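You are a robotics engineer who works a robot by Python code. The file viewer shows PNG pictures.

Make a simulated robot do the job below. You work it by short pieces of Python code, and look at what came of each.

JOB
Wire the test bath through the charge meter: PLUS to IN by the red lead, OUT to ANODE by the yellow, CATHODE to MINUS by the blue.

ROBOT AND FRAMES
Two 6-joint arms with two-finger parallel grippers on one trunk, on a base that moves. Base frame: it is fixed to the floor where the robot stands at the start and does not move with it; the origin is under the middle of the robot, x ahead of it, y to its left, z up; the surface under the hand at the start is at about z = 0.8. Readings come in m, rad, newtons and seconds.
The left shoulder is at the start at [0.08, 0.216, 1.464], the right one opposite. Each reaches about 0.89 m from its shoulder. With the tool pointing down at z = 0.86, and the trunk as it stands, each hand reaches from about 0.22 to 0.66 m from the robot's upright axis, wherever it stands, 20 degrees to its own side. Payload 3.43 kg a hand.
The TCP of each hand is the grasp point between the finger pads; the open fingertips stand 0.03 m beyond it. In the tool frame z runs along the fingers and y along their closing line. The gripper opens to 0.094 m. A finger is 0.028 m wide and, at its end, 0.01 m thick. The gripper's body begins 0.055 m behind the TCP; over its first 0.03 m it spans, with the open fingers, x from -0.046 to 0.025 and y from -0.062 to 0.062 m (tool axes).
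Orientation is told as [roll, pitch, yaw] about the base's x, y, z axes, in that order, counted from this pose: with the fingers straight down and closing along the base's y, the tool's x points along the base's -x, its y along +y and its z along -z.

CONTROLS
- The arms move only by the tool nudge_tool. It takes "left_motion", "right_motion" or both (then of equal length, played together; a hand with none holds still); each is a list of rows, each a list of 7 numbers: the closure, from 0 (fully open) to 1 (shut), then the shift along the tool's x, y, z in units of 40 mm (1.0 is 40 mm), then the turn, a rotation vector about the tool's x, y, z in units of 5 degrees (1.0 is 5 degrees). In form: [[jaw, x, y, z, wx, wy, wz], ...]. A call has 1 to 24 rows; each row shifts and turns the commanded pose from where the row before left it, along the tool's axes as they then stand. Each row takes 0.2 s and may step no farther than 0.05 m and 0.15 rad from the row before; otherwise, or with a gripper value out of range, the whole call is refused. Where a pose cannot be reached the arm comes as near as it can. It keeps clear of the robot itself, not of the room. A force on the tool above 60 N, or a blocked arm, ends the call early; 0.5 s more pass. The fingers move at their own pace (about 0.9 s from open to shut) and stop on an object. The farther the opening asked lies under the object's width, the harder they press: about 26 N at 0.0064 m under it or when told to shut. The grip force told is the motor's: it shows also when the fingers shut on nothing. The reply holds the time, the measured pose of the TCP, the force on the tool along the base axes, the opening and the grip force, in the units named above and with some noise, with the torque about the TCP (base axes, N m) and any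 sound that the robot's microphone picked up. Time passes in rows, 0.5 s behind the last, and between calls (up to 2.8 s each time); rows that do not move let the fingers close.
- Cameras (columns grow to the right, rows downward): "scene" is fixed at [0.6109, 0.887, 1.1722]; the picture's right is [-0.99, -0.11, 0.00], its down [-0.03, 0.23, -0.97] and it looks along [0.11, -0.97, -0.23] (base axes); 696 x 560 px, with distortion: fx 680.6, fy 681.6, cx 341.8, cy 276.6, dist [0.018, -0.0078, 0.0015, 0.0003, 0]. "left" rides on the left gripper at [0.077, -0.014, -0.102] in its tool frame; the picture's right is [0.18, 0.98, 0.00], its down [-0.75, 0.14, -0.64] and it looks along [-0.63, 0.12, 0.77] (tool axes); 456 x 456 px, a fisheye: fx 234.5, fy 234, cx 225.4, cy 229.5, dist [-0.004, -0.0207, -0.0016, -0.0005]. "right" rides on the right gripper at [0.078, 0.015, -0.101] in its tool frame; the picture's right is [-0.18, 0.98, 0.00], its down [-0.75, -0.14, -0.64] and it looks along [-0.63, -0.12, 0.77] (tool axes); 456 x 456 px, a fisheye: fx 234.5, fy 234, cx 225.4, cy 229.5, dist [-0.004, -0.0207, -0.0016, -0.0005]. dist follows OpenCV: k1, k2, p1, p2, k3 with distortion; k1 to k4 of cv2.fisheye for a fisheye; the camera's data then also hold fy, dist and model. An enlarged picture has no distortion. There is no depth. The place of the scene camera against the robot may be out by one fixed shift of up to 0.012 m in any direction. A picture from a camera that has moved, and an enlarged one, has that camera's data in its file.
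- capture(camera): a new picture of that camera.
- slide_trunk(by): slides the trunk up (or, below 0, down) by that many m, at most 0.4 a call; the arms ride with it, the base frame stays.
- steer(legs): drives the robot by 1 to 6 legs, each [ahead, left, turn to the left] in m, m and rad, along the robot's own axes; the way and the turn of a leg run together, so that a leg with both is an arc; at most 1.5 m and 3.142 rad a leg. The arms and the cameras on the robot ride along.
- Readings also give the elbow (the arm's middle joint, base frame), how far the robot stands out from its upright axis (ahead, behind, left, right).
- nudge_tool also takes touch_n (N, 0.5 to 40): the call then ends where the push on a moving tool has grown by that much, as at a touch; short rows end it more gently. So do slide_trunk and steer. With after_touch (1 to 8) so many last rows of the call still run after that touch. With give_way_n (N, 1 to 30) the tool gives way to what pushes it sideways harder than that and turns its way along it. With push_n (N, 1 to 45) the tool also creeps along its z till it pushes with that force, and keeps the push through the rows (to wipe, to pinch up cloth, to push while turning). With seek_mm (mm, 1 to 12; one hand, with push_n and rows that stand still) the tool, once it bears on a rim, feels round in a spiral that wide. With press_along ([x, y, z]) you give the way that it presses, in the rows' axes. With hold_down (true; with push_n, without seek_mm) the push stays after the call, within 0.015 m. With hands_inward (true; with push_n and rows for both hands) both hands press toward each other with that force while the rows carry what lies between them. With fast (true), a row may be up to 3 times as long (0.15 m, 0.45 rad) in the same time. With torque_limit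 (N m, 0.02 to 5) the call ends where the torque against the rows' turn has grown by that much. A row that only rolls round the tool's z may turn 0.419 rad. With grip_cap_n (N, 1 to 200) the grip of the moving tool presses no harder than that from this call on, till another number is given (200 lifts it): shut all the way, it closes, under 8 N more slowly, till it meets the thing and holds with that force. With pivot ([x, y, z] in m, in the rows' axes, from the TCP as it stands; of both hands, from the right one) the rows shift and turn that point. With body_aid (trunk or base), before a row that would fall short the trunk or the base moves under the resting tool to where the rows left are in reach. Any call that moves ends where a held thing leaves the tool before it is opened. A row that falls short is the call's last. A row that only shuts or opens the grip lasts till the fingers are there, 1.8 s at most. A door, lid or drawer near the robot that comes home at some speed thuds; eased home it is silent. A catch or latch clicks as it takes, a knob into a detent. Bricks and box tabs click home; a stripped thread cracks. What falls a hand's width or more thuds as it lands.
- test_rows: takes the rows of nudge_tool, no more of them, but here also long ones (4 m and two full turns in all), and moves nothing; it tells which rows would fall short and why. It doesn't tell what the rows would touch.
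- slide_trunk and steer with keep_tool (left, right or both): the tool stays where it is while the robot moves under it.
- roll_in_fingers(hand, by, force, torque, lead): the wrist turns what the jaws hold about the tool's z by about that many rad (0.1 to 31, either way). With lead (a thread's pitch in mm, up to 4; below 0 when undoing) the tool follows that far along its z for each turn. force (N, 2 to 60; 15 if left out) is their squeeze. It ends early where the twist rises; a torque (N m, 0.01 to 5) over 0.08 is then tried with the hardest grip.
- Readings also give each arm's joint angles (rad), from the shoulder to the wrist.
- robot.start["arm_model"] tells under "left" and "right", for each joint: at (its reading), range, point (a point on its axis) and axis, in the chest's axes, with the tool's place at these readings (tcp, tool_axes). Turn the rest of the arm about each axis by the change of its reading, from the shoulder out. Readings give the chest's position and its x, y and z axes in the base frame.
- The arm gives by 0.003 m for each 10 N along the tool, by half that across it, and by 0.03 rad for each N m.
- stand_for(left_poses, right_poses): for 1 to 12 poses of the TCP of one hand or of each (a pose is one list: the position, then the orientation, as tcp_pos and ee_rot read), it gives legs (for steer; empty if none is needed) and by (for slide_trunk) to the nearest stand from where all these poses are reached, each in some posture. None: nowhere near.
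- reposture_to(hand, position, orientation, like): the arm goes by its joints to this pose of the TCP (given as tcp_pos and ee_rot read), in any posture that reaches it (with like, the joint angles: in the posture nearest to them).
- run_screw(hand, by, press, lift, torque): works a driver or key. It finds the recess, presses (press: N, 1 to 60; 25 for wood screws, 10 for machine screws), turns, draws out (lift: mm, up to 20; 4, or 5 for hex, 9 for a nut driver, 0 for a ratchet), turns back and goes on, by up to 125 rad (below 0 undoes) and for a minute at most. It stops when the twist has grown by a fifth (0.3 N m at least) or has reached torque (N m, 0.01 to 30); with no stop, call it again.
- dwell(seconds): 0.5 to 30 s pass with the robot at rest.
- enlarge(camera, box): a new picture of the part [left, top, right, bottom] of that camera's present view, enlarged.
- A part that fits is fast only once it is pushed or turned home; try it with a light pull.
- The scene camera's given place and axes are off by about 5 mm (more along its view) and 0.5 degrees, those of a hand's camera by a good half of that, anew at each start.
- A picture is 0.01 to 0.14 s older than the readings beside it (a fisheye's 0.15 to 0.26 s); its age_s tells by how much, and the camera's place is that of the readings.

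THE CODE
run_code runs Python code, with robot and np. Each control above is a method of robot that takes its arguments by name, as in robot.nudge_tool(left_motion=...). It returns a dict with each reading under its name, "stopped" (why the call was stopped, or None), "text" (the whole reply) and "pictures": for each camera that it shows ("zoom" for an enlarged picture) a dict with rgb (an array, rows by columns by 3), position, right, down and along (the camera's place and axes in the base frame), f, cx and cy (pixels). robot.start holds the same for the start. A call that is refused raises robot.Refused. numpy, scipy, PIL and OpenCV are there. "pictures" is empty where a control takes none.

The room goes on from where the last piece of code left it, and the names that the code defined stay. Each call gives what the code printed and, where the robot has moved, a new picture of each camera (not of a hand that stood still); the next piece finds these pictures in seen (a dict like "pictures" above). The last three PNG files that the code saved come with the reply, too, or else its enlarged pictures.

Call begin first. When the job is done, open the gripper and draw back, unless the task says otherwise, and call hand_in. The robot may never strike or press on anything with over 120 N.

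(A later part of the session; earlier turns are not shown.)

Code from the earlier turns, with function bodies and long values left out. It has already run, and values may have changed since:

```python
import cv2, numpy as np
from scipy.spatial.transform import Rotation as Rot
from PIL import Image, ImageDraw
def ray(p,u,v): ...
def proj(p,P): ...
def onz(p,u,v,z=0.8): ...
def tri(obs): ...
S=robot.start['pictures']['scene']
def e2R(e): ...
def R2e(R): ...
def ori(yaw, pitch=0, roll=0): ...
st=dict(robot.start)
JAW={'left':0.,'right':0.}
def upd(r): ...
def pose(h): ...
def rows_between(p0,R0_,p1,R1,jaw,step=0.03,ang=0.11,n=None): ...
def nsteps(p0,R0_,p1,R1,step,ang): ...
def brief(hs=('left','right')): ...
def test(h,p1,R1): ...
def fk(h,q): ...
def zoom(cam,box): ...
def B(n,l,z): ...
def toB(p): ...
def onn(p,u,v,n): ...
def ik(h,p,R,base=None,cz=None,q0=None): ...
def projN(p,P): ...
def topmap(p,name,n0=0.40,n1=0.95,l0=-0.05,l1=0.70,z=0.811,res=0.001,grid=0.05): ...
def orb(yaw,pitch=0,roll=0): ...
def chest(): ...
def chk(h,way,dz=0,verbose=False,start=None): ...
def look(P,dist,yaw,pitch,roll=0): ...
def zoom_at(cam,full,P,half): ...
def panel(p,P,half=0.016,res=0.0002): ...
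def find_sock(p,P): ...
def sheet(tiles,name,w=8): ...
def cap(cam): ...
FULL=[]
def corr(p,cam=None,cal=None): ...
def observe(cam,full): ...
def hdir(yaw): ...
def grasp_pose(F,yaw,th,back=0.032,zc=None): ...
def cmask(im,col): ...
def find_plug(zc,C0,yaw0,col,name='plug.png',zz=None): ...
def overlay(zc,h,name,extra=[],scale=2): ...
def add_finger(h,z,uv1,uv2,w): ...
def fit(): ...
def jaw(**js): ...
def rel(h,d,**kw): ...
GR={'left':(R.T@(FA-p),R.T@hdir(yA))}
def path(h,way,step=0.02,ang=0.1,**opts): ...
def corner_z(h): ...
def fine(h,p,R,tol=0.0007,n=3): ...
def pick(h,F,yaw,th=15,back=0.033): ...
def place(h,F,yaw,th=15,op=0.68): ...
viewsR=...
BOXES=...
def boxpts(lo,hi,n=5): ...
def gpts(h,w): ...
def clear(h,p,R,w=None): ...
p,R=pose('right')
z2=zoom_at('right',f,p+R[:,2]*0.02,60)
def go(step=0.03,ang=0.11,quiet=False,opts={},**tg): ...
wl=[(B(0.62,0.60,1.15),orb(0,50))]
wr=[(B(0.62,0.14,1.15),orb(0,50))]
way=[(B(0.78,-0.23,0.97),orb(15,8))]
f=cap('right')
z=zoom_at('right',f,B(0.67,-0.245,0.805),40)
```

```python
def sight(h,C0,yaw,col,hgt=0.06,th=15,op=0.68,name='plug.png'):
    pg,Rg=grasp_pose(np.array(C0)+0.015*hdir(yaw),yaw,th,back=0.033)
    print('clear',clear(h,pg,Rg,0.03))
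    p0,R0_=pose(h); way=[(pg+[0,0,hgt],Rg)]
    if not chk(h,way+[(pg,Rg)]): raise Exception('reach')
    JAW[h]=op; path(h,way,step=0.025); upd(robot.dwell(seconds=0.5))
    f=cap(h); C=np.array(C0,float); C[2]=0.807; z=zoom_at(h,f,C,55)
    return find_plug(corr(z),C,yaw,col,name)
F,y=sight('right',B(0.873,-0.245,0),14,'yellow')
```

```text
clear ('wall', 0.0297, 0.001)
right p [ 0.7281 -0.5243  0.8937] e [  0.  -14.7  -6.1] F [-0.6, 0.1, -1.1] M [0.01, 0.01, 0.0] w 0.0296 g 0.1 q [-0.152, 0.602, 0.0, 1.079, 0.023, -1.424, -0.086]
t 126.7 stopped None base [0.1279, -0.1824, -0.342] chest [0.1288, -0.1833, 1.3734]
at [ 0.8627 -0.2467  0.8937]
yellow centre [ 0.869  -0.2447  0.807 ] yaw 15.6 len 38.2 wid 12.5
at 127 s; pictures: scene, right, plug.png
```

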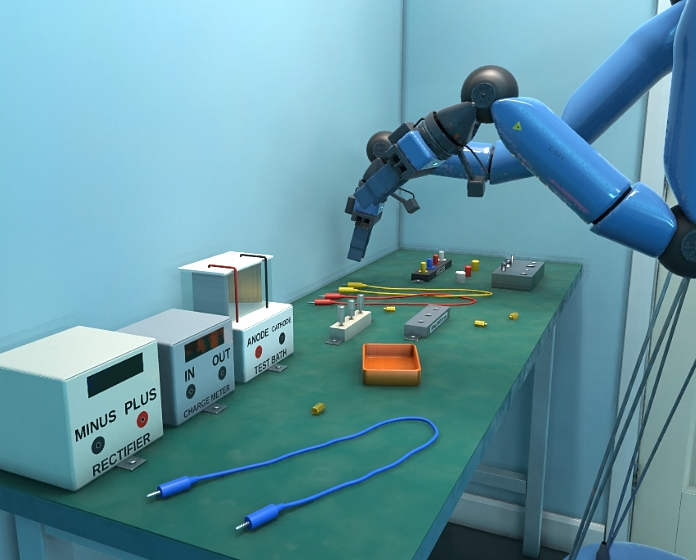

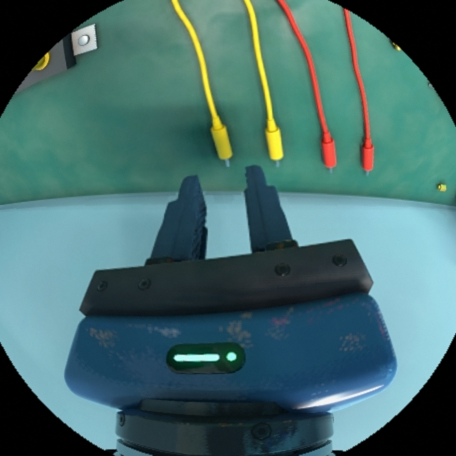

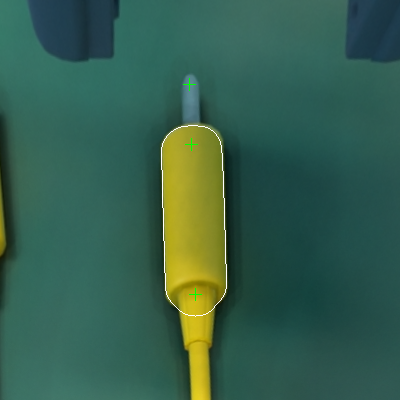

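```python
def shift(h,F,y,F2,y2,lift=0.015,mid=[]):
    if not pick(h,F,y): return
    rel(h,[0,0,lift],quiet=True,step=0.01)
    p2,R2=grasp_pose(F2,y2,15,back=0.033); print(clear(h,p2,R2,0.03))
    way=mid+[(p2+[0,0,lift],R2)]
    if chk(h,way):
        path(h,way,step=0.012); place(h,F2,y2)
shift('right',F,y,B(0.885,-0.34,0),-8)
```

```text
touch: True corner z 0.8002 [0.2, 0.2, 0.6]
right p [ 0.7228 -0.5219  0.8329] e [ -0.1 -14.7  -4.3] F [-0.3, -0.1, -0.5] M [-0.04, -0.04, 0.05] w 0.0111 g 25.8 q [-0.152, 0.606, 0.0, 0.88, 0.031, -1.229, -0.124]
t 134.6 stopped None base [0.1279, -0.1824, -0.342] chest [0.1276, -0.1835, 1.3742]
corner z 0.8003
(array([-0.0196,  0.    ,  0.0319]), array([-0.9672,  0.    ,  0.2542]))
('mask', 0.0339, 0.001)
right p [ 0.6933 -0.6074  0.8493] e [  0.1 -15.3 -27.8] F [-0.4, -0.5, -0.5] M [-0.04, -0.01, 0.01] w 0.0111 g 25.6 q [-0.026, 0.562, 0.0, 1.004, -0.044, -1.302, 0.171]
t 137.6 stopped None base [0.1279, -0.1824, -0.342] chest [0.1277, -0.1835, 1.3742]
at [ 0.8581 -0.3366  0.8493]
touch: True corner z 0.8017
right p [ 0.6927 -0.6067  0.8342] e [ -0.2 -14.8 -27.6] F [-0.7, -0.6, 0.6] M [0.0, -0.01, -0.01] w 0.0304 g 0.1 q [-0.028, 0.576, 0.0, 0.932, -0.049, -1.255, 0.176]
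t 142.1 stopped None base [0.1279, -0.1824, -0.342] chest [0.1275, -0.1835, 1.3742]
at 144 s; pictures: scene, right
```

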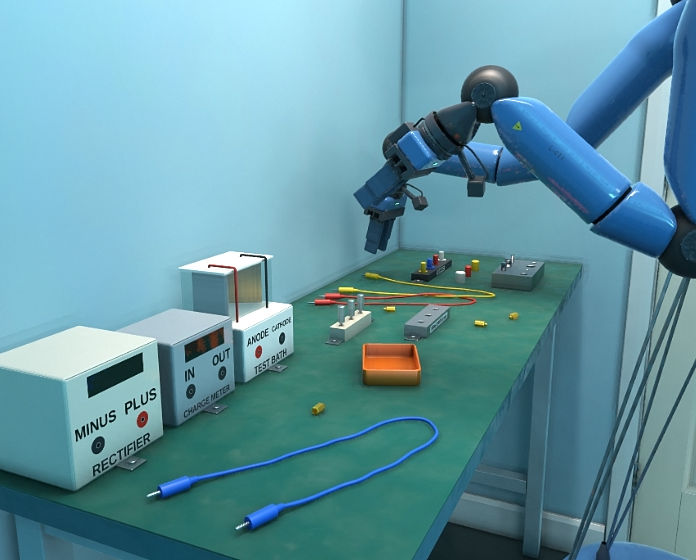

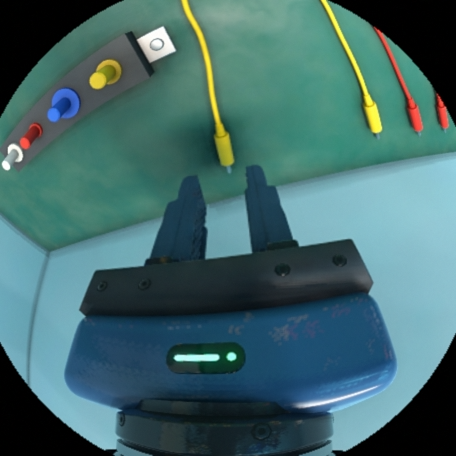

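```python
F,y=sight('right',B(0.87,-0.14,0),26,'red')
```

```text
clear ('wall', 0.0299, 0.001)
right p [ 0.7627 -0.4257  0.8921] e [ -0.1 -15.4   5.7] F [-0.6, -0.4, 0.0] M [0.01, -0.02, 0.02] w 0.0304 g 0.0 q [-0.314, 0.691, 0.0, 0.908, 0.033, -1.335, -0.134]
t 145.7 stopped None base [0.1279, -0.1824, -0.342] chest [0.1275, -0.1835, 1.3742]
at [ 0.8618 -0.1422  0.8921]
red centre [ 0.8734 -0.1418  0.807 ] yaw 26.6 len 39.0 wid 12.8
at 146 s; pictures: scene, right, plug.png
```

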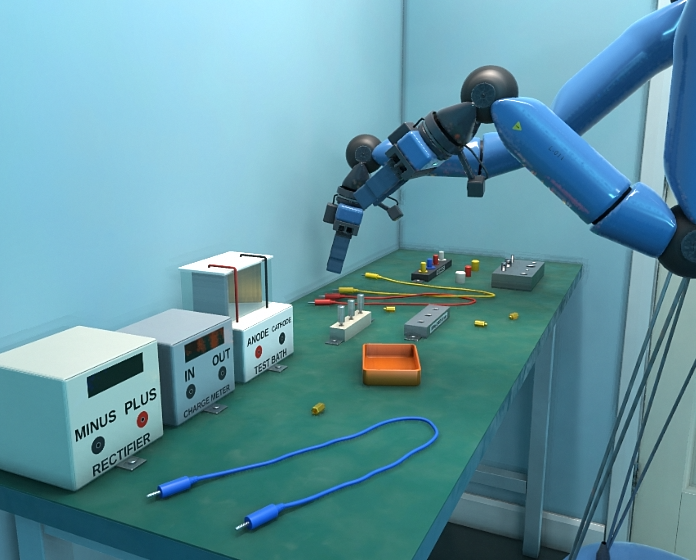

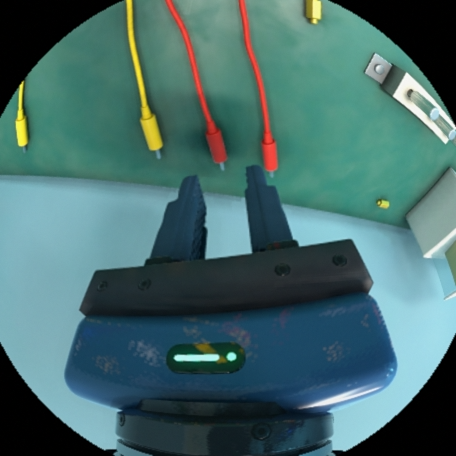

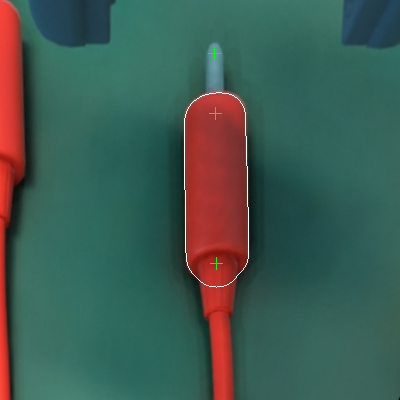

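```python
shift('right',F,y,B(0.895,-0.243,0),3,lift=0.04)
path('right',[(B(0.76,-0.24,0.96),orb(5,8))],step=0.03)
upd(robot.dwell(seconds=0.5)); f=cap('right'); topmap(corr(f),'m0.png',n0=0.52,n1=0.94,l0=-0.42,l1=0.0,z=0.804,res=0.0006)
```

```text
touch: True corner z 0.7998 [0.7, -0.8, 1.1]
right p [ 0.7599 -0.4297  0.8339] e [  0.1 -15.1   6.5] F [-0.2, -0.3, 0.2] M [-0.02, -0.01, -0.02] w 0.0111 g 26.1 q [-0.305, 0.752, 0.0, 0.611, 0.045, -1.101, -0.168]
t 154.1 stopped None base [0.1279, -0.1824, -0.342] chest [0.1276, -0.1835, 1.3742]
corner z 0.8013
(array([-0.0208,  0.    ,  0.0335]), array([-0.9654,  0.    ,  0.261 ]))
('wall', 0.026, 0.001)
right p [ 0.735  -0.5249  0.8736] e [ -0.1 -15.3 -16.5] F [0.9, 0.3, -0.7] M [-0.04, 0.0, -0.04] w 0.0111 g 26.2 q [-0.173, 0.628, 0.0, 0.963, -0.033, -1.326, 0.124]
t 157.8 stopped None base [0.1279, -0.1824, -0.342] chest [0.1277, -0.1836, 1.3742]
at [ 0.8694 -0.2449  0.8736]
touch: True corner z 0.8029
right p [ 0.7307 -0.5225  0.8351] e [ -0.2 -14.8 -17. ] F [0.2, -0.5, 0.9] M [-0.01, 0.0, -0.01] w 0.0303 g 0.0 q [-0.176, 0.646, 0.0, 0.812, -0.038, -1.203, 0.138]
t 162.0 stopped None base [0.1279, -0.1824, -0.342] chest [0.1276, -0.1835, 1.3742]
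right p [ 0.6332 -0.4834  0.9592] e [  0.1  -8.2 -14.7] F [-1.3, -0.1, 0.4] M [0.01, 0.02, 0.01] w 0.0303 g 0.0 q [-0.211, 0.408, 0.0, 1.616, -0.017, -1.883, 0.117]
t 164.9 stopped None base [0.1279, -0.1824, -0.342] chest [0.1271, -0.1833, 1.3742]
at [ 0.7595 -0.2403  0.9592]
at 165 s; pictures: scene, right, m0.png
```

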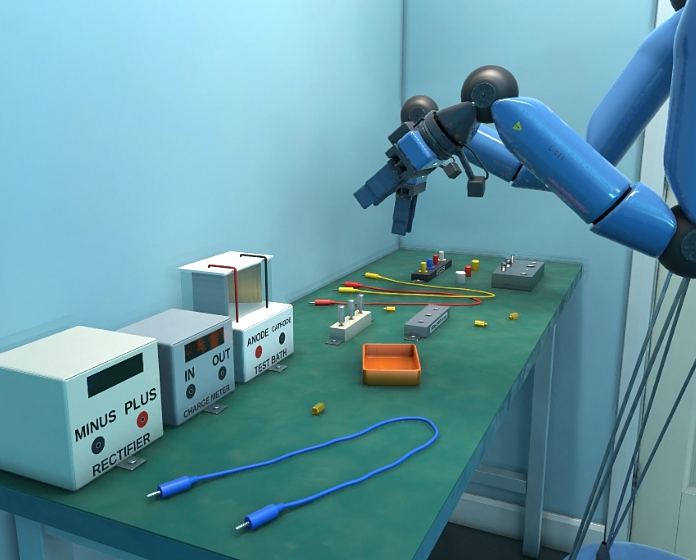

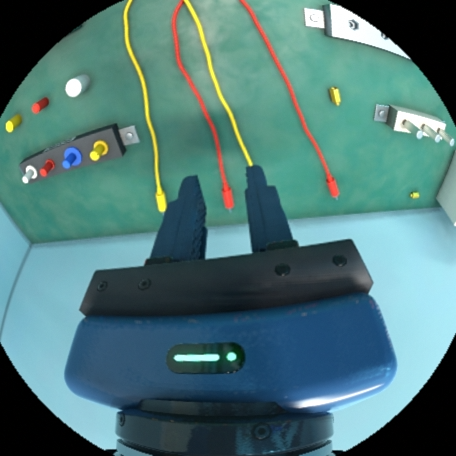

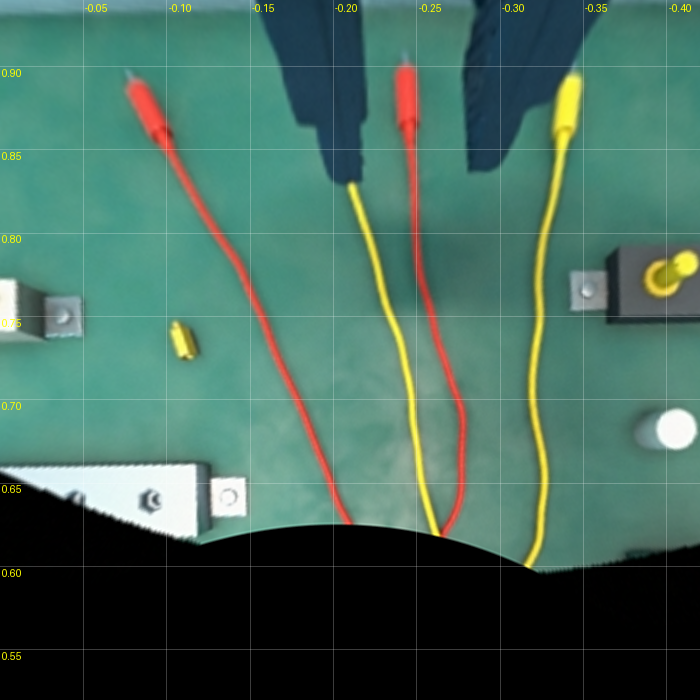

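```python
F,y=sight('right',B(0.87,-0.198,0),17,'yellow')
if abs(y-17)<8 and abs(toB(F)[1]+0.194)<0.008:
    pm,Rm=grasp_pose(B(0.875,-0.34,0),-10,15); pm2,Rm2=grasp_pose(B(0.885,-0.325,0),-5,15)
    print(clear('right',pm2+[0,0,0.03],Rm2))
    pu,Ru=grasp_pose(F-B(0.015,0,0),y,15)
    shift('right',F,y,B(0.89,-0.296,0),0,lift=0.025,mid=[(pu+[0,0,0.09],Ru),(pm+[0,0,0.09],Rm),(pm2+[0,0,0.035],Rm2)])
    path('right',[(B(0.71,-0.25,0.94),orb(5,8))],step=0.03)
    upd(robot.dwell(seconds=0.5)); f=cap('right'); topmap(corr(f),'m0.png',n0=0.52,n1=0.94,l0=-0.42,l1=0.0,z=0.804,res=0.0006)
```

```text
clear ('wall', 0.032, 0.001)
right p [ 0.7377 -0.4803  0.8957] e [  0.  -15.   -2.9] F [0.5, 0.1, -0.2] M [0.04, 0.02, 0.01] w 0.0303 g 0.0 q [-0.229, 0.616, 0.0, 1.056, 0.016, -1.41, -0.065]
t 166.9 stopped None base [0.1279, -0.1824, -0.342] chest [0.1274, -0.1834, 1.3742]
at [ 0.8568 -0.202   0.8957]
yellow centre [ 0.8703 -0.198   0.807 ] yaw 18.6 len 38.6 wid 12.6
('wall', 0.0343, 0.031)
touch: True corner z 0.7996 [1.0, 0.2, 0.5]
right p [ 0.7393 -0.4818  0.8323] e [  0.5 -15.3  -1.7] F [-0.9, -0.2, 0.2] M [-0.02, 0.0, -0.04] w 0.0109 g 26.2 q [-0.222, 0.648, 0.0, 0.801, 0.037, -1.183, -0.103]
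t 175.4 stopped None base [0.1279, -0.1824, -0.342] chest [0.1276, -0.1835, 1.3742]
corner z 0.7997
(array([-0.0198,  0.    ,  0.0317]), array([-0.9646,  0.    ,  0.2639]))
('wall', 0.032, 0.001)
right p [ 0.7115 -0.5713  0.8586] e [ -0.4 -14.9 -19.8] F [1.0, -0.4, 0.3] M [-0.03, -0.01, 0.0] w 0.0109 g 26.6 q [-0.089, 0.588, 0.0, 0.988, -0.031, -1.318, 0.096]
t 182.7 stopped None base [0.1279, -0.1824, -0.342] chest [0.1278, -0.1834, 1.3742]
at [ 0.863  -0.2965  0.8586]
touch: True corner z 0.7994
right p [ 0.7118 -0.571   0.8336] e [  0.2 -15.  -19.5] F [-0.3, -0.3, -0.4] M [-0.04, 0.02, 0.02] w 0.0303 g 0.1 q [-0.089, 0.604, 0.0, 0.881, -0.021, -1.222, 0.089]
t 187.0 stopped None base [0.1279, -0.1824, -0.342] chest [0.1277, -0.1835, 1.3742]
right p [ 0.5823 -0.4735  0.9388] e [  0.1  -8.2 -14.9] F [0.5, -0.7, 0.5] M [-0.01, 0.0, 0.0] w 0.0303 g 0.0 q [-0.22, 0.253, 0.0, 1.784, -0.019, -1.895, 0.129]
t 189.8 stopped None base [0.1279, -0.1824, -0.342] chest [0.1272, -0.1833, 1.3742]
at [ 0.7083 -0.2483  0.9388]
at 190 s; pictures: scene, right, plug.png, m0.png
```

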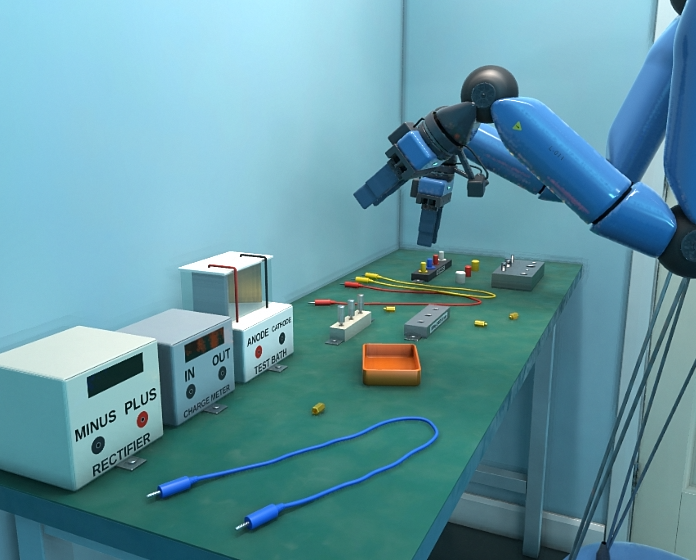

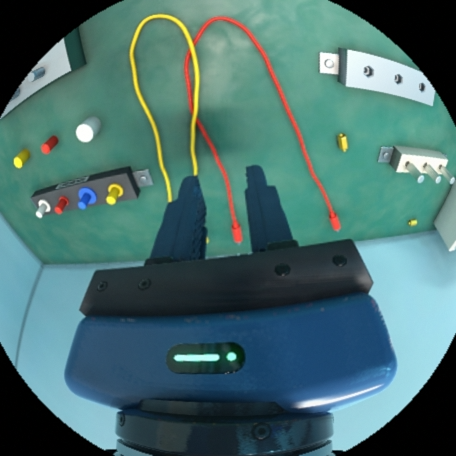

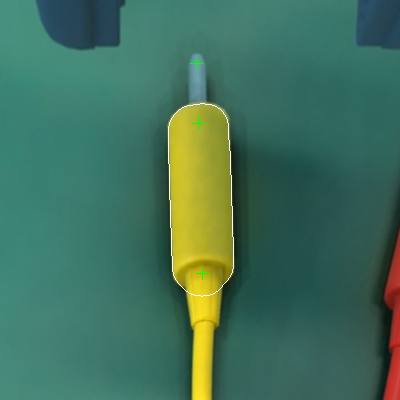

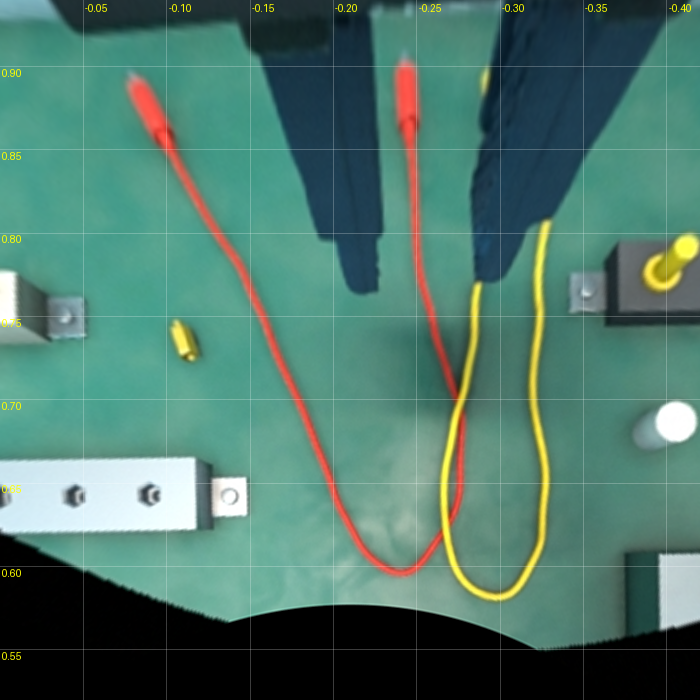

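```python
way=[(B(0.76,-0.36,0.98),orb(0,20))]
if chk('right',way): path('right',way,step=0.03)
F,y=sight('left',B(0.873,-0.09,0),30,'red')
```

```text
right p [ 0.5946 -0.599   0.9815] e [  0.  -19.9 -19.8] F [0.0, 0.3, -0.3] M [-0.03, 0.01, -0.02] w 0.0303 g 0.1 q [0.044, 0.298, 0.0, 1.833, 0.016, -1.784, -0.038]
t 191.8 stopped None base [0.1279, -0.1824, -0.342] chest [0.1277, -0.1831, 1.3742]
at [ 0.7624 -0.3622  0.9815]
clear ('wall', 0.023, 0.001)
left p [ 0.7776 -0.3839  0.894 ] e [  0.2 -15.1  10.4] F [-0.4, 1.0, -0.3] M [-0.01, 0.0, 0.01] w 0.0301 g 0.1 q [-0.367, 0.759, 0.0, 0.789, -0.209, -1.388, 0.915]
t 195.2 stopped None base [0.1279, -0.1824, -0.342] chest [0.1274, -0.1833, 1.3742]
at [ 0.8617 -0.0978  0.894 ]
red centre [ 0.8702 -0.0922  0.807 ] yaw 28.2 len 38.2 wid 12.4
at 196 s; pictures: scene, right, left, plug.png
```

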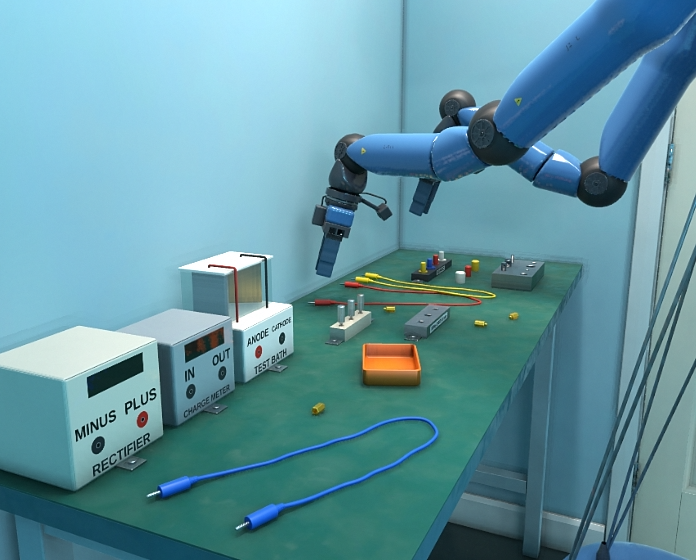

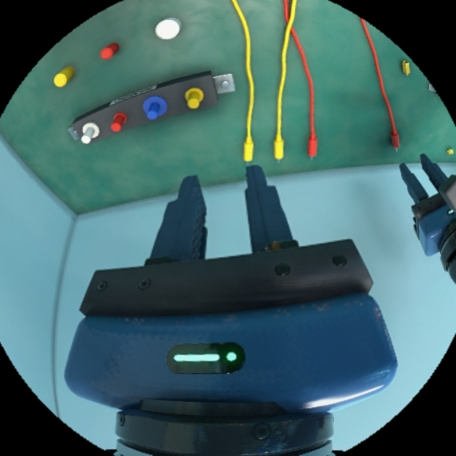

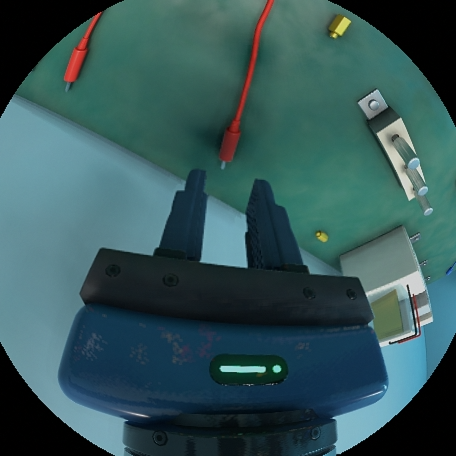

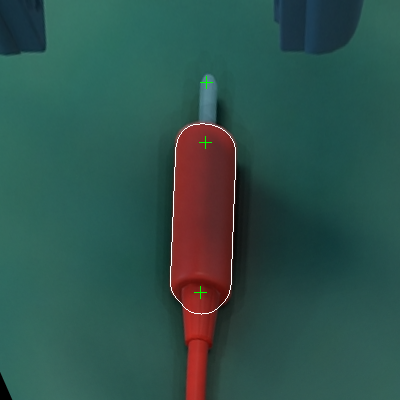

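```python
if pick('left',F,y):
    way=[(B(0.85,-0.095,0.88),orb(25,18)),(B(0.825,-0.08,0.94),orb(10,25)),(B(0.80,-0.04,0.97),orb(5,30))]
    if chk('left',way): path('left',way,step=0.015)
    f=cap('right'); topmap(corr(f),'m0.png',n0=0.52,n1=0.94,l0=-0.42,l1=0.0,z=0.804,res=0.0007)
```

```text
touch: True corner z 0.7996 [0.9, 0.6, 1.1]
left p [ 0.7732 -0.3819  0.8326] e [  0.4 -14.9   8.2] F [0.2, -1.0, 0.6] M [0.0, -0.01, 0.03] w 0.0109 g 26.1 q [-0.367, 0.838, 0.0, 0.442, -0.222, -1.119, 0.937]
t 204.3 stopped None base [0.1279, -0.1824, -0.342] chest [0.1276, -0.1836, 1.3742]
corner z 0.8
(array([-0.0217,  0.    ,  0.0322]), array([-0.9664,  0.    ,  0.2571]))
left p [ 0.74   -0.3063  0.9711] e [ -0.4 -30.1 -14.5] F [-0.5, -0.3, -0.1] M [0.03, 0.01, 0.01] w 0.0109 g 25.4 q [-0.297, 0.333, 0.0, 1.691, -0.185, -1.529, 0.347]
t 207.3 stopped None base [0.1279, -0.1824, -0.342] chest [0.1273, -0.183, 1.3742]
at [ 0.8    -0.0375  0.9711]
at 208 s; pictures: scene, left, m0.png
```

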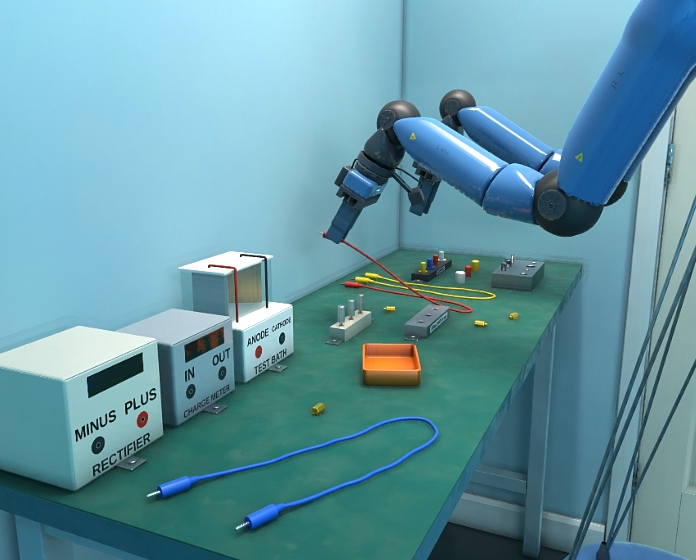

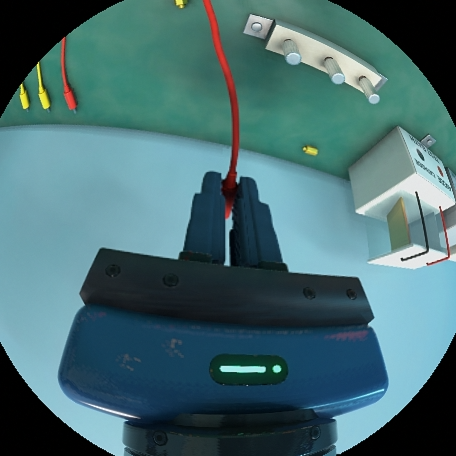

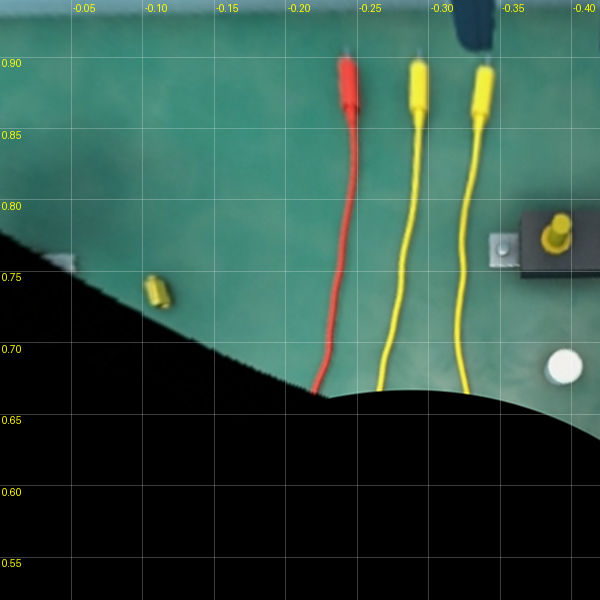

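```python
F,y=sight('right',B(0.877,-0.245,0),7,'red')
```

```text
clear ('wall', 0.0277, 0.001)
right p [ 0.7325 -0.5264  0.8949] e [ -0.3 -15.  -12.8] F [0.3, -0.5, 0.6] M [0.01, 0.0, 0.01] w 0.0303 g 0.0 q [-0.164, 0.616, 0.0, 1.056, -0.016, -1.41, 0.044]
t 209.6 stopped None base [0.1279, -0.1824, -0.342] chest [0.129, -0.1835, 1.3727]
at [ 0.8675 -0.2472  0.8949]
red centre [ 0.8796 -0.2434  0.807 ] yaw 4.0 len 38.5 wid 12.5
at 210 s; pictures: scene, right, plug.png
```

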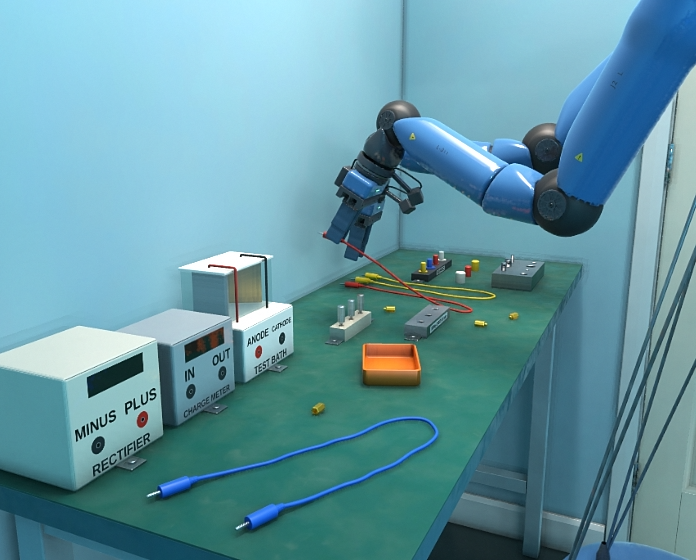

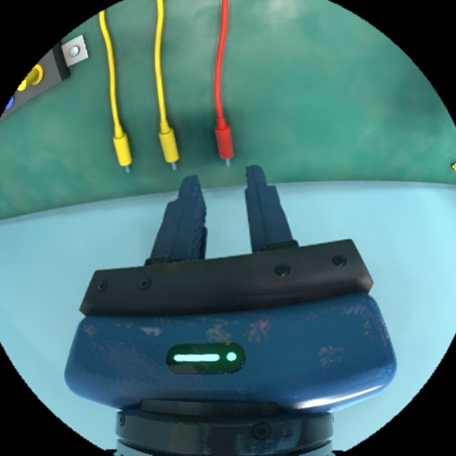

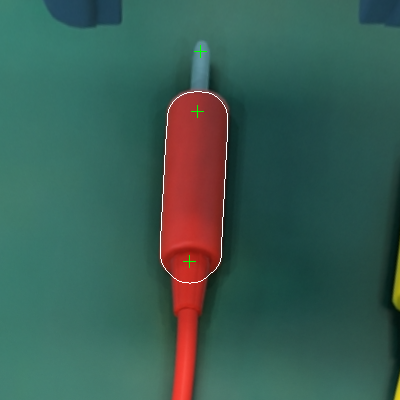

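```python
if pick('right',F,y):
    way=[(B(0.855,-0.25,0.88),orb(3,18)),(B(0.82,-0.26,0.97),orb(0,30))]
    if chk('right',way): path('right',way,step=0.015)
    wl=[(B(0.76,-0.03,1.08),orb(0,42))]; wr=[(B(0.76,-0.27,1.08),orb(0,42))]
    if chk('left',wl) and chk('right',wr): go(left=wl[0],right=wr[0],step=0.015)
    upd(robot.slide_trunk(by=0.09)); brief()
```

```text
touch: True corner z 0.7996 [-1.0, -0.3, 1.5]
right p [ 0.7315 -0.5235  0.8338] e [ -0.1 -15.  -15.6] F [-0.6, -0.1, 2.0] M [0.0, -0.02, -0.01] w 0.011 g 26.0 q [-0.173, 0.639, 0.0, 0.82, -0.03, -1.197, 0.108]
t 216.1 stopped None base [0.1279, -0.1824, -0.342] chest [0.1284, -0.1835, 1.3724]
corner z 0.8012
(array([-0.0211,  0.    ,  0.0334]), array([-0.9659,  0.    ,  0.259 ]))
right p [ 0.6806 -0.5242  0.9697] e [  0.2 -30.1 -20.1] F [-0.9, -0.2, 0.0] M [0.02, 0.02, -0.01] w 0.011 g 26.0 q [-0.178, 0.342, 0.0, 1.67, -0.089, -1.492, 0.166]
t 218.7 stopped None base [0.1279, -0.1824, -0.342] chest [0.128, -0.1835, 1.3724]
at [ 0.8179 -0.2627  0.9697]
left p [ 0.7049 -0.2864  1.0806] e [ -0.1 -41.8 -19.7] F [0.1, -0.7, -1.0] M [0.0, -0.01, -0.02] w 0.0108 g 26.0 q [-0.314, 0.265, 0.0, 2.098, -0.208, -1.656, 0.222]
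right p [ 0.6261 -0.5098  1.0809] e [ -0.3 -42.1 -19.6] F [-0.2, -0.1, -0.9] M [0.01, 0.03, 0.04] w 0.011 g 26.0 q [-0.209, 0.239, 0.0, 2.133, -0.143, -1.651, 0.145]
t 221.5 stopped None base [0.1279, -0.1824, -0.342] chest [0.1283, -0.1837, 1.3724]
left p [ 0.7048 -0.2855  1.1688] e [ -0.1 -41.8 -19.4] F [0.0, -0.1, -0.2] M [-0.03, -0.02, -0.01] w 0.0108 g 25.3 q [-0.312, 0.264, 0.0, 2.096, -0.208, -1.653, 0.222]
right p [ 0.6241 -0.5096  1.17  ] e [ -0.3 -42.1 -19.6] F [-0.1, -0.2, -0.2] M [0.0, 0.03, 0.01] w 0.011 g 26.2 q [-0.208, 0.237, 0.0, 2.133, -0.141, -1.649, 0.143]
t 223.3 stopped None base [0.1278, -0.1824, -0.342] chest [0.1269, -0.1831, 1.4638]
at 223 s; pictures: scene, right, left
```

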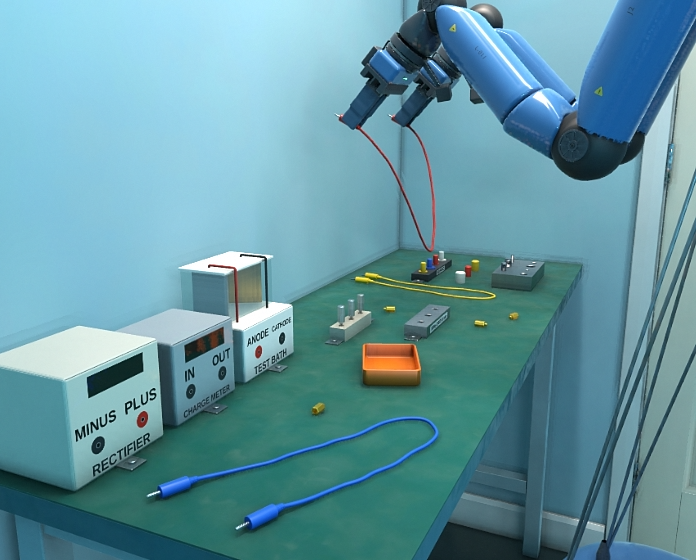

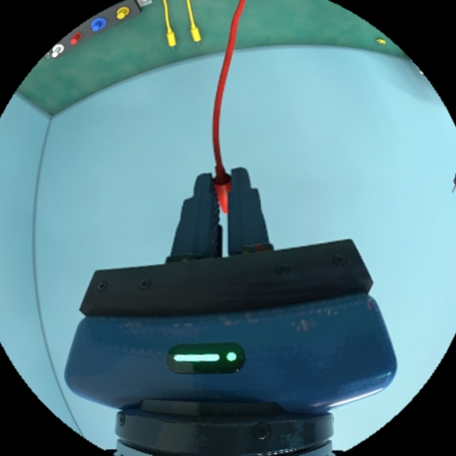

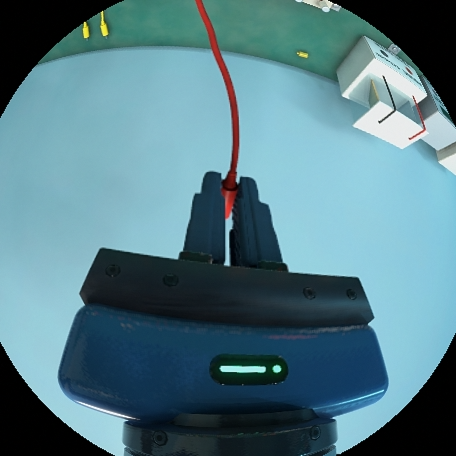

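```python
def drive_to(n,l):
    c=toB(st['chest position']); dn,dl=n-c[0],l-c[1]
    legs=[[dn,0,0],[0,dl,0]] if dn<0 else [[0,dl,0],[dn,0,0]]
    r=upd(robot.steer(legs=[[float(a) for a in g] for g in legs if abs(g[0])+abs(g[1])>0.005])); brief(); print(toB(st['chest position']),toB(pose('left')[0]),toB(pose('right')[0]))
drive_to(0.135,0.41)
```

```text
left p [0.8463 0.2484 1.1699] e [  0.2 -42.1 -19.6] F [-0.5, 0.6, -0.6] M [-0.05, -0.01, -0.01] w 0.0108 g 25.9 q [-0.316, 0.264, 0.0, 2.098, -0.213, -1.651, 0.222]
right p [0.768  0.0241 1.1681] e [ -0.2 -42.  -19.5] F [0.0, 0.4, 0.1] M [0.0, -0.01, -0.03] w 0.011 g 25.9 q [-0.209, 0.239, 0.0, 2.133, -0.143, -1.651, 0.145]
t 228.5 stopped None base [0.2693, 0.3484, -0.34] chest [0.2688, 0.3498, 1.4643]
[0.1344 0.4202 1.4643] [0.7121 0.5204 1.1699] [0.7144 0.2828 1.1681]
at 229 s; pictures: scene, right, left
```

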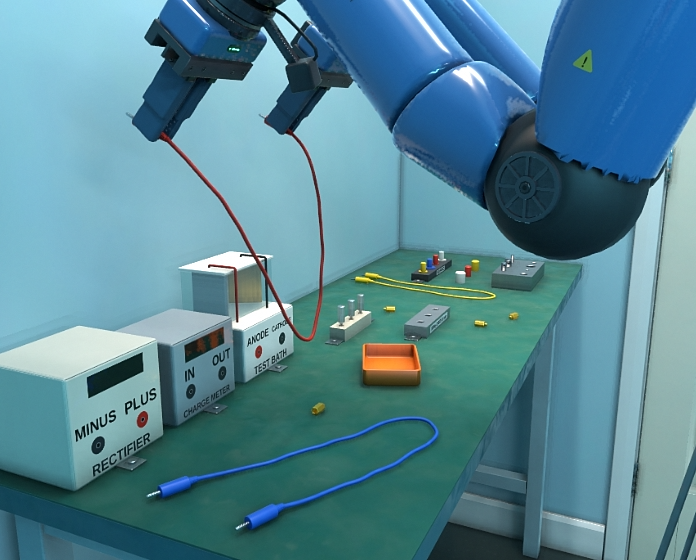

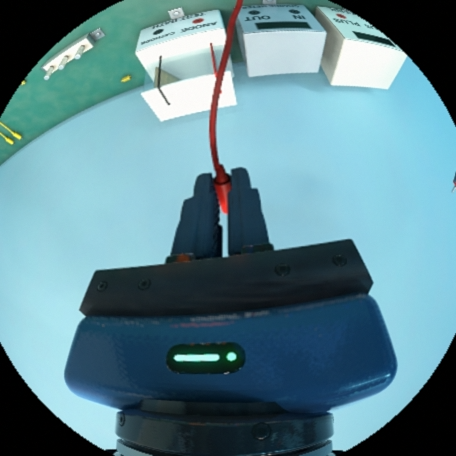

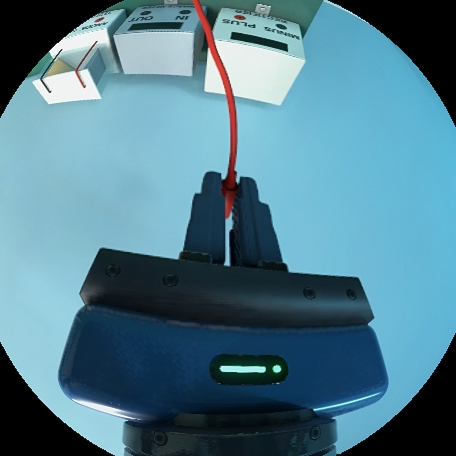

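```python
def plugpts(h):
    p,R=pose(h); F=p+R@GR[h][0]; d=R@GR[h][1]; return F,d
def scene_plug(h,name,half=45,extra=[]):
    S_=cap('scene'); F,d=plugpts(h); z=zoom_at('scene',S_,F,half); overlay(corr(z),h,name,[F,F+0.014*d,F-0.032*d,F-0.042*d]+extra,scale=1); return z
zl=scene_plug('left','a.png',50); zr=scene_plug('right','b.png',45)
print('rect top',toB(onn(corr(dict(S,cam='scene')),66,378,0.7765)),toB(onn(corr(dict(S,cam='scene')),157,338,0.778)))
```

```text
rect top [0.7765 0.6087 0.9212] [0.778  0.4798 0.9216]
at 229 s; pictures: a.png, b.png
```

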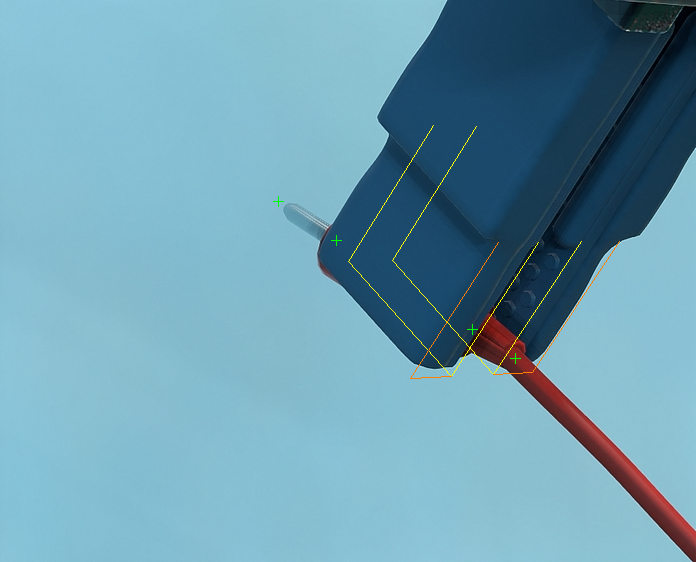

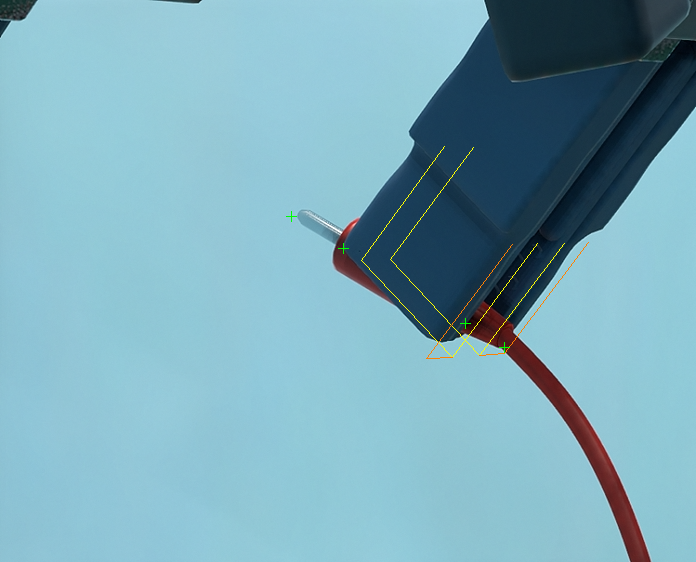

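```python
wl=[(B(0.635,0.585,1.15),orb(0,48)),(B(0.635,0.585,1.10),orb(0,46))]; wr=[(B(0.635,0.355,1.15),orb(0,48)),(B(0.635,0.355,1.10),orb(0,46))]
if chk('left',wl,verbose=True) and chk('right',wr,verbose=True):
    for a,b in zip(wl,wr): go(left=a,right=b,step=0.012)
```

```text
left [0.635 0.585 1.15 ] err 0 margin 0.2 [-0.19 -0.06  0.    2.37 -0.14 -1.48  0.14] elbow [0.2276 0.6333 1.1005]
left [0.635 0.585 1.1  ] err 0 margin 0.3 [-0.19 -0.12  0.    2.27 -0.14 -1.35  0.16] elbow [0.2059 0.6374 1.1003]
right [0.635 0.355 1.15 ] err 0 margin 0.29 [-0.51  0.02  0.    2.28 -0.37 -1.53  0.37] elbow [0.2547 0.2271 1.1031]
right [0.635 0.355 1.1  ] err 0 margin 0.39 [-0.5  -0.03  0.    2.18 -0.36 -1.42  0.42] elbow [0.2364 0.2167 1.101 ]
left p [0.7939 0.335  1.152 ] e [  0.1 -48.  -19.7] F [0.5, 0.2, 0.2] M [0.04, 0.02, 0.02] w 0.0108 g 26.3 q [-0.19, -0.056, 0.0, 2.379, -0.141, -1.497, 0.136]
right p [0.7149 0.1177 1.1541] e [  0.2 -47.8 -20.1] F [-0.3, -0.1, 0.1] M [-0.01, 0.02, 0.03] w 0.011 g 25.1 q [-0.506, 0.03, 0.0, 2.288, -0.37, -1.552, 0.37]
t 231.5 stopped None base [0.2692, 0.3483, -0.34] chest [0.2677, 0.3502, 1.4631]
left p [0.7956 0.3332 1.0973] e [ -0.2 -46.2 -19.7] F [-0.7, -0.1, -0.1] M [-0.01, 0.02, -0.04] w 0.0108 g 25.6 q [-0.19, -0.124, 0.0, 2.264, -0.136, -1.344, 0.164]
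right p [0.72   0.1191 1.0969] e [ -0.1 -46.4 -19.7] F [0.0, 0.4, -0.3] M [-0.02, 0.0, -0.01] w 0.011 g 26.2 q [-0.504, -0.033, 0.0, 2.169, -0.363, -1.405, 0.426]
t 233.1 stopped None base [0.2693, 0.3482, -0.34] chest [0.2691, 0.3489, 1.4635]
at 233 s; pictures: scene, right, left
```

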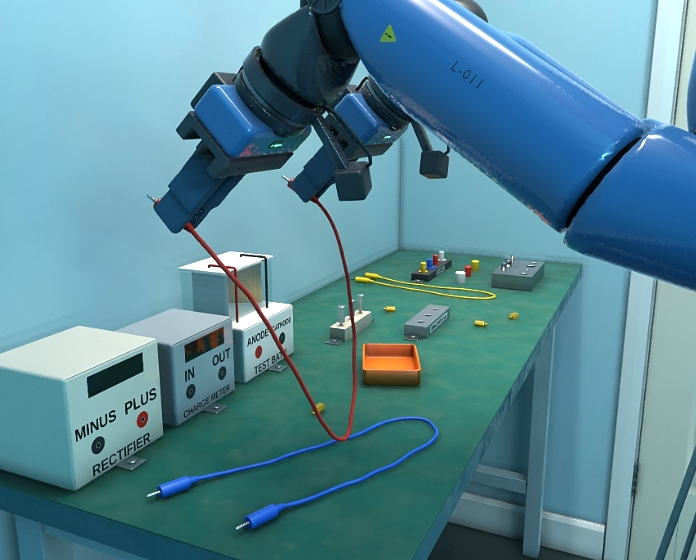

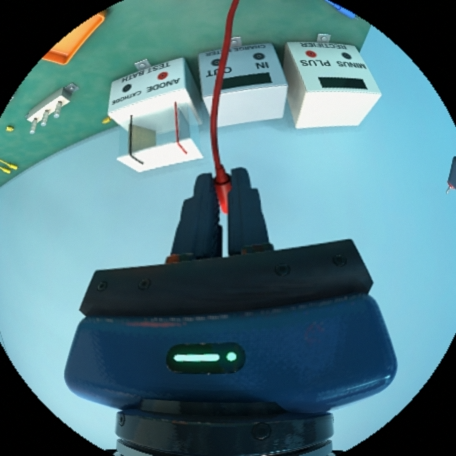

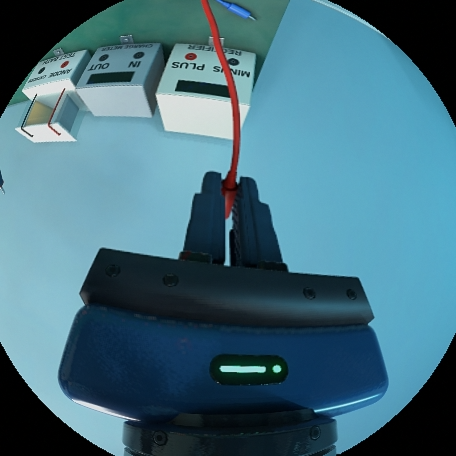

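```python
Sc=corr(dict(S,cam='scene')); print([toB(onz(Sc,340,438,z)) for z in(0.81,0.83,0.85)])
wl=[(B(0.615,0.585,1.07),orb(0,33)),(B(0.65,0.57,1.02),orb(0,26))]; wr=[(B(0.615,0.355,1.07),orb(0,33)),(B(0.65,0.335,1.02),orb(0,26))]
if chk('left',wl,verbose=True) and chk('right',wr,verbose=True):
    for a,b in zip(wl,wr): go(left=a,right=b,step=0.012,ang=0.05)
```

```text
[array([0.5858, 0.4067, 0.81  ]), array([0.5684, 0.4421, 0.83  ]), array([0.5509, 0.4775, 0.85  ])]
left [0.615 0.585 1.07 ] err 0 margin 0.32 [-0.18 -0.08  0.    2.23 -0.09 -1.58  0.14] elbow [0.2213 0.634  1.0995]
left [0.65 0.57 1.02] err 0 margin 0.44 [-0.19  0.03  0.    1.98 -0.08 -1.56  0.17] elbow [0.2622 0.6262 1.1028]
right [0.615 0.355 1.07 ] err 0 margin 0.39 [-0.48  0.    0.    2.14 -0.26 -1.62  0.4 ] elbow [0.249  0.2217 1.1014]
right [0.65  0.335 1.02 ] err 0 margin 0.41 [-0.36  0.08  0.    1.92 -0.16 -1.57  0.33] elbow [0.276  0.227  1.1052]
left p [0.777  0.3436 1.0725] e [  0.2 -32.6 -20.3] F [-0.2, -0.5, -0.3] M [-0.02, -0.02, 0.02] w 0.0108 g 26.4 q [-0.168, -0.072, 0.0, 2.232, -0.087, -1.597, 0.129]
right p [0.6977 0.1253 1.0725] e [ -0.1 -32.9 -19.6] F [-0.1, -0.3, -0.1] M [0.0, 0.02, 0.01] w 0.011 g 26.2 q [-0.48, 0.007, 0.0, 2.145, -0.253, -1.63, 0.396]
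t 235.1 stopped None base [0.2693, 0.3482, -0.34] chest [0.269, 0.349, 1.4635]
left p [0.8053 0.3157 1.0168] e [ -0.1 -26.1 -19.7] F [0.4, -0.3, -0.4] M [0.01, 0.02, 0.0] w 0.0108 g 26.5 q [-0.19, 0.033, 0.0, 1.969, -0.084, -1.553, 0.173]
right p [0.7225 0.0967 1.0183] e [ -0.2 -26.2 -20.1] F [0.1, 0.1, 0.5] M [-0.02, -0.03, 0.0] w 0.011 g 25.6 q [-0.368, 0.07, 0.0, 1.93, -0.166, -1.573, 0.339]
t 236.9 stopped None base [0.2693, 0.3482, -0.34] chest [0.2695, 0.3486, 1.4635]
at 237 s; pictures: scene, right, left
```

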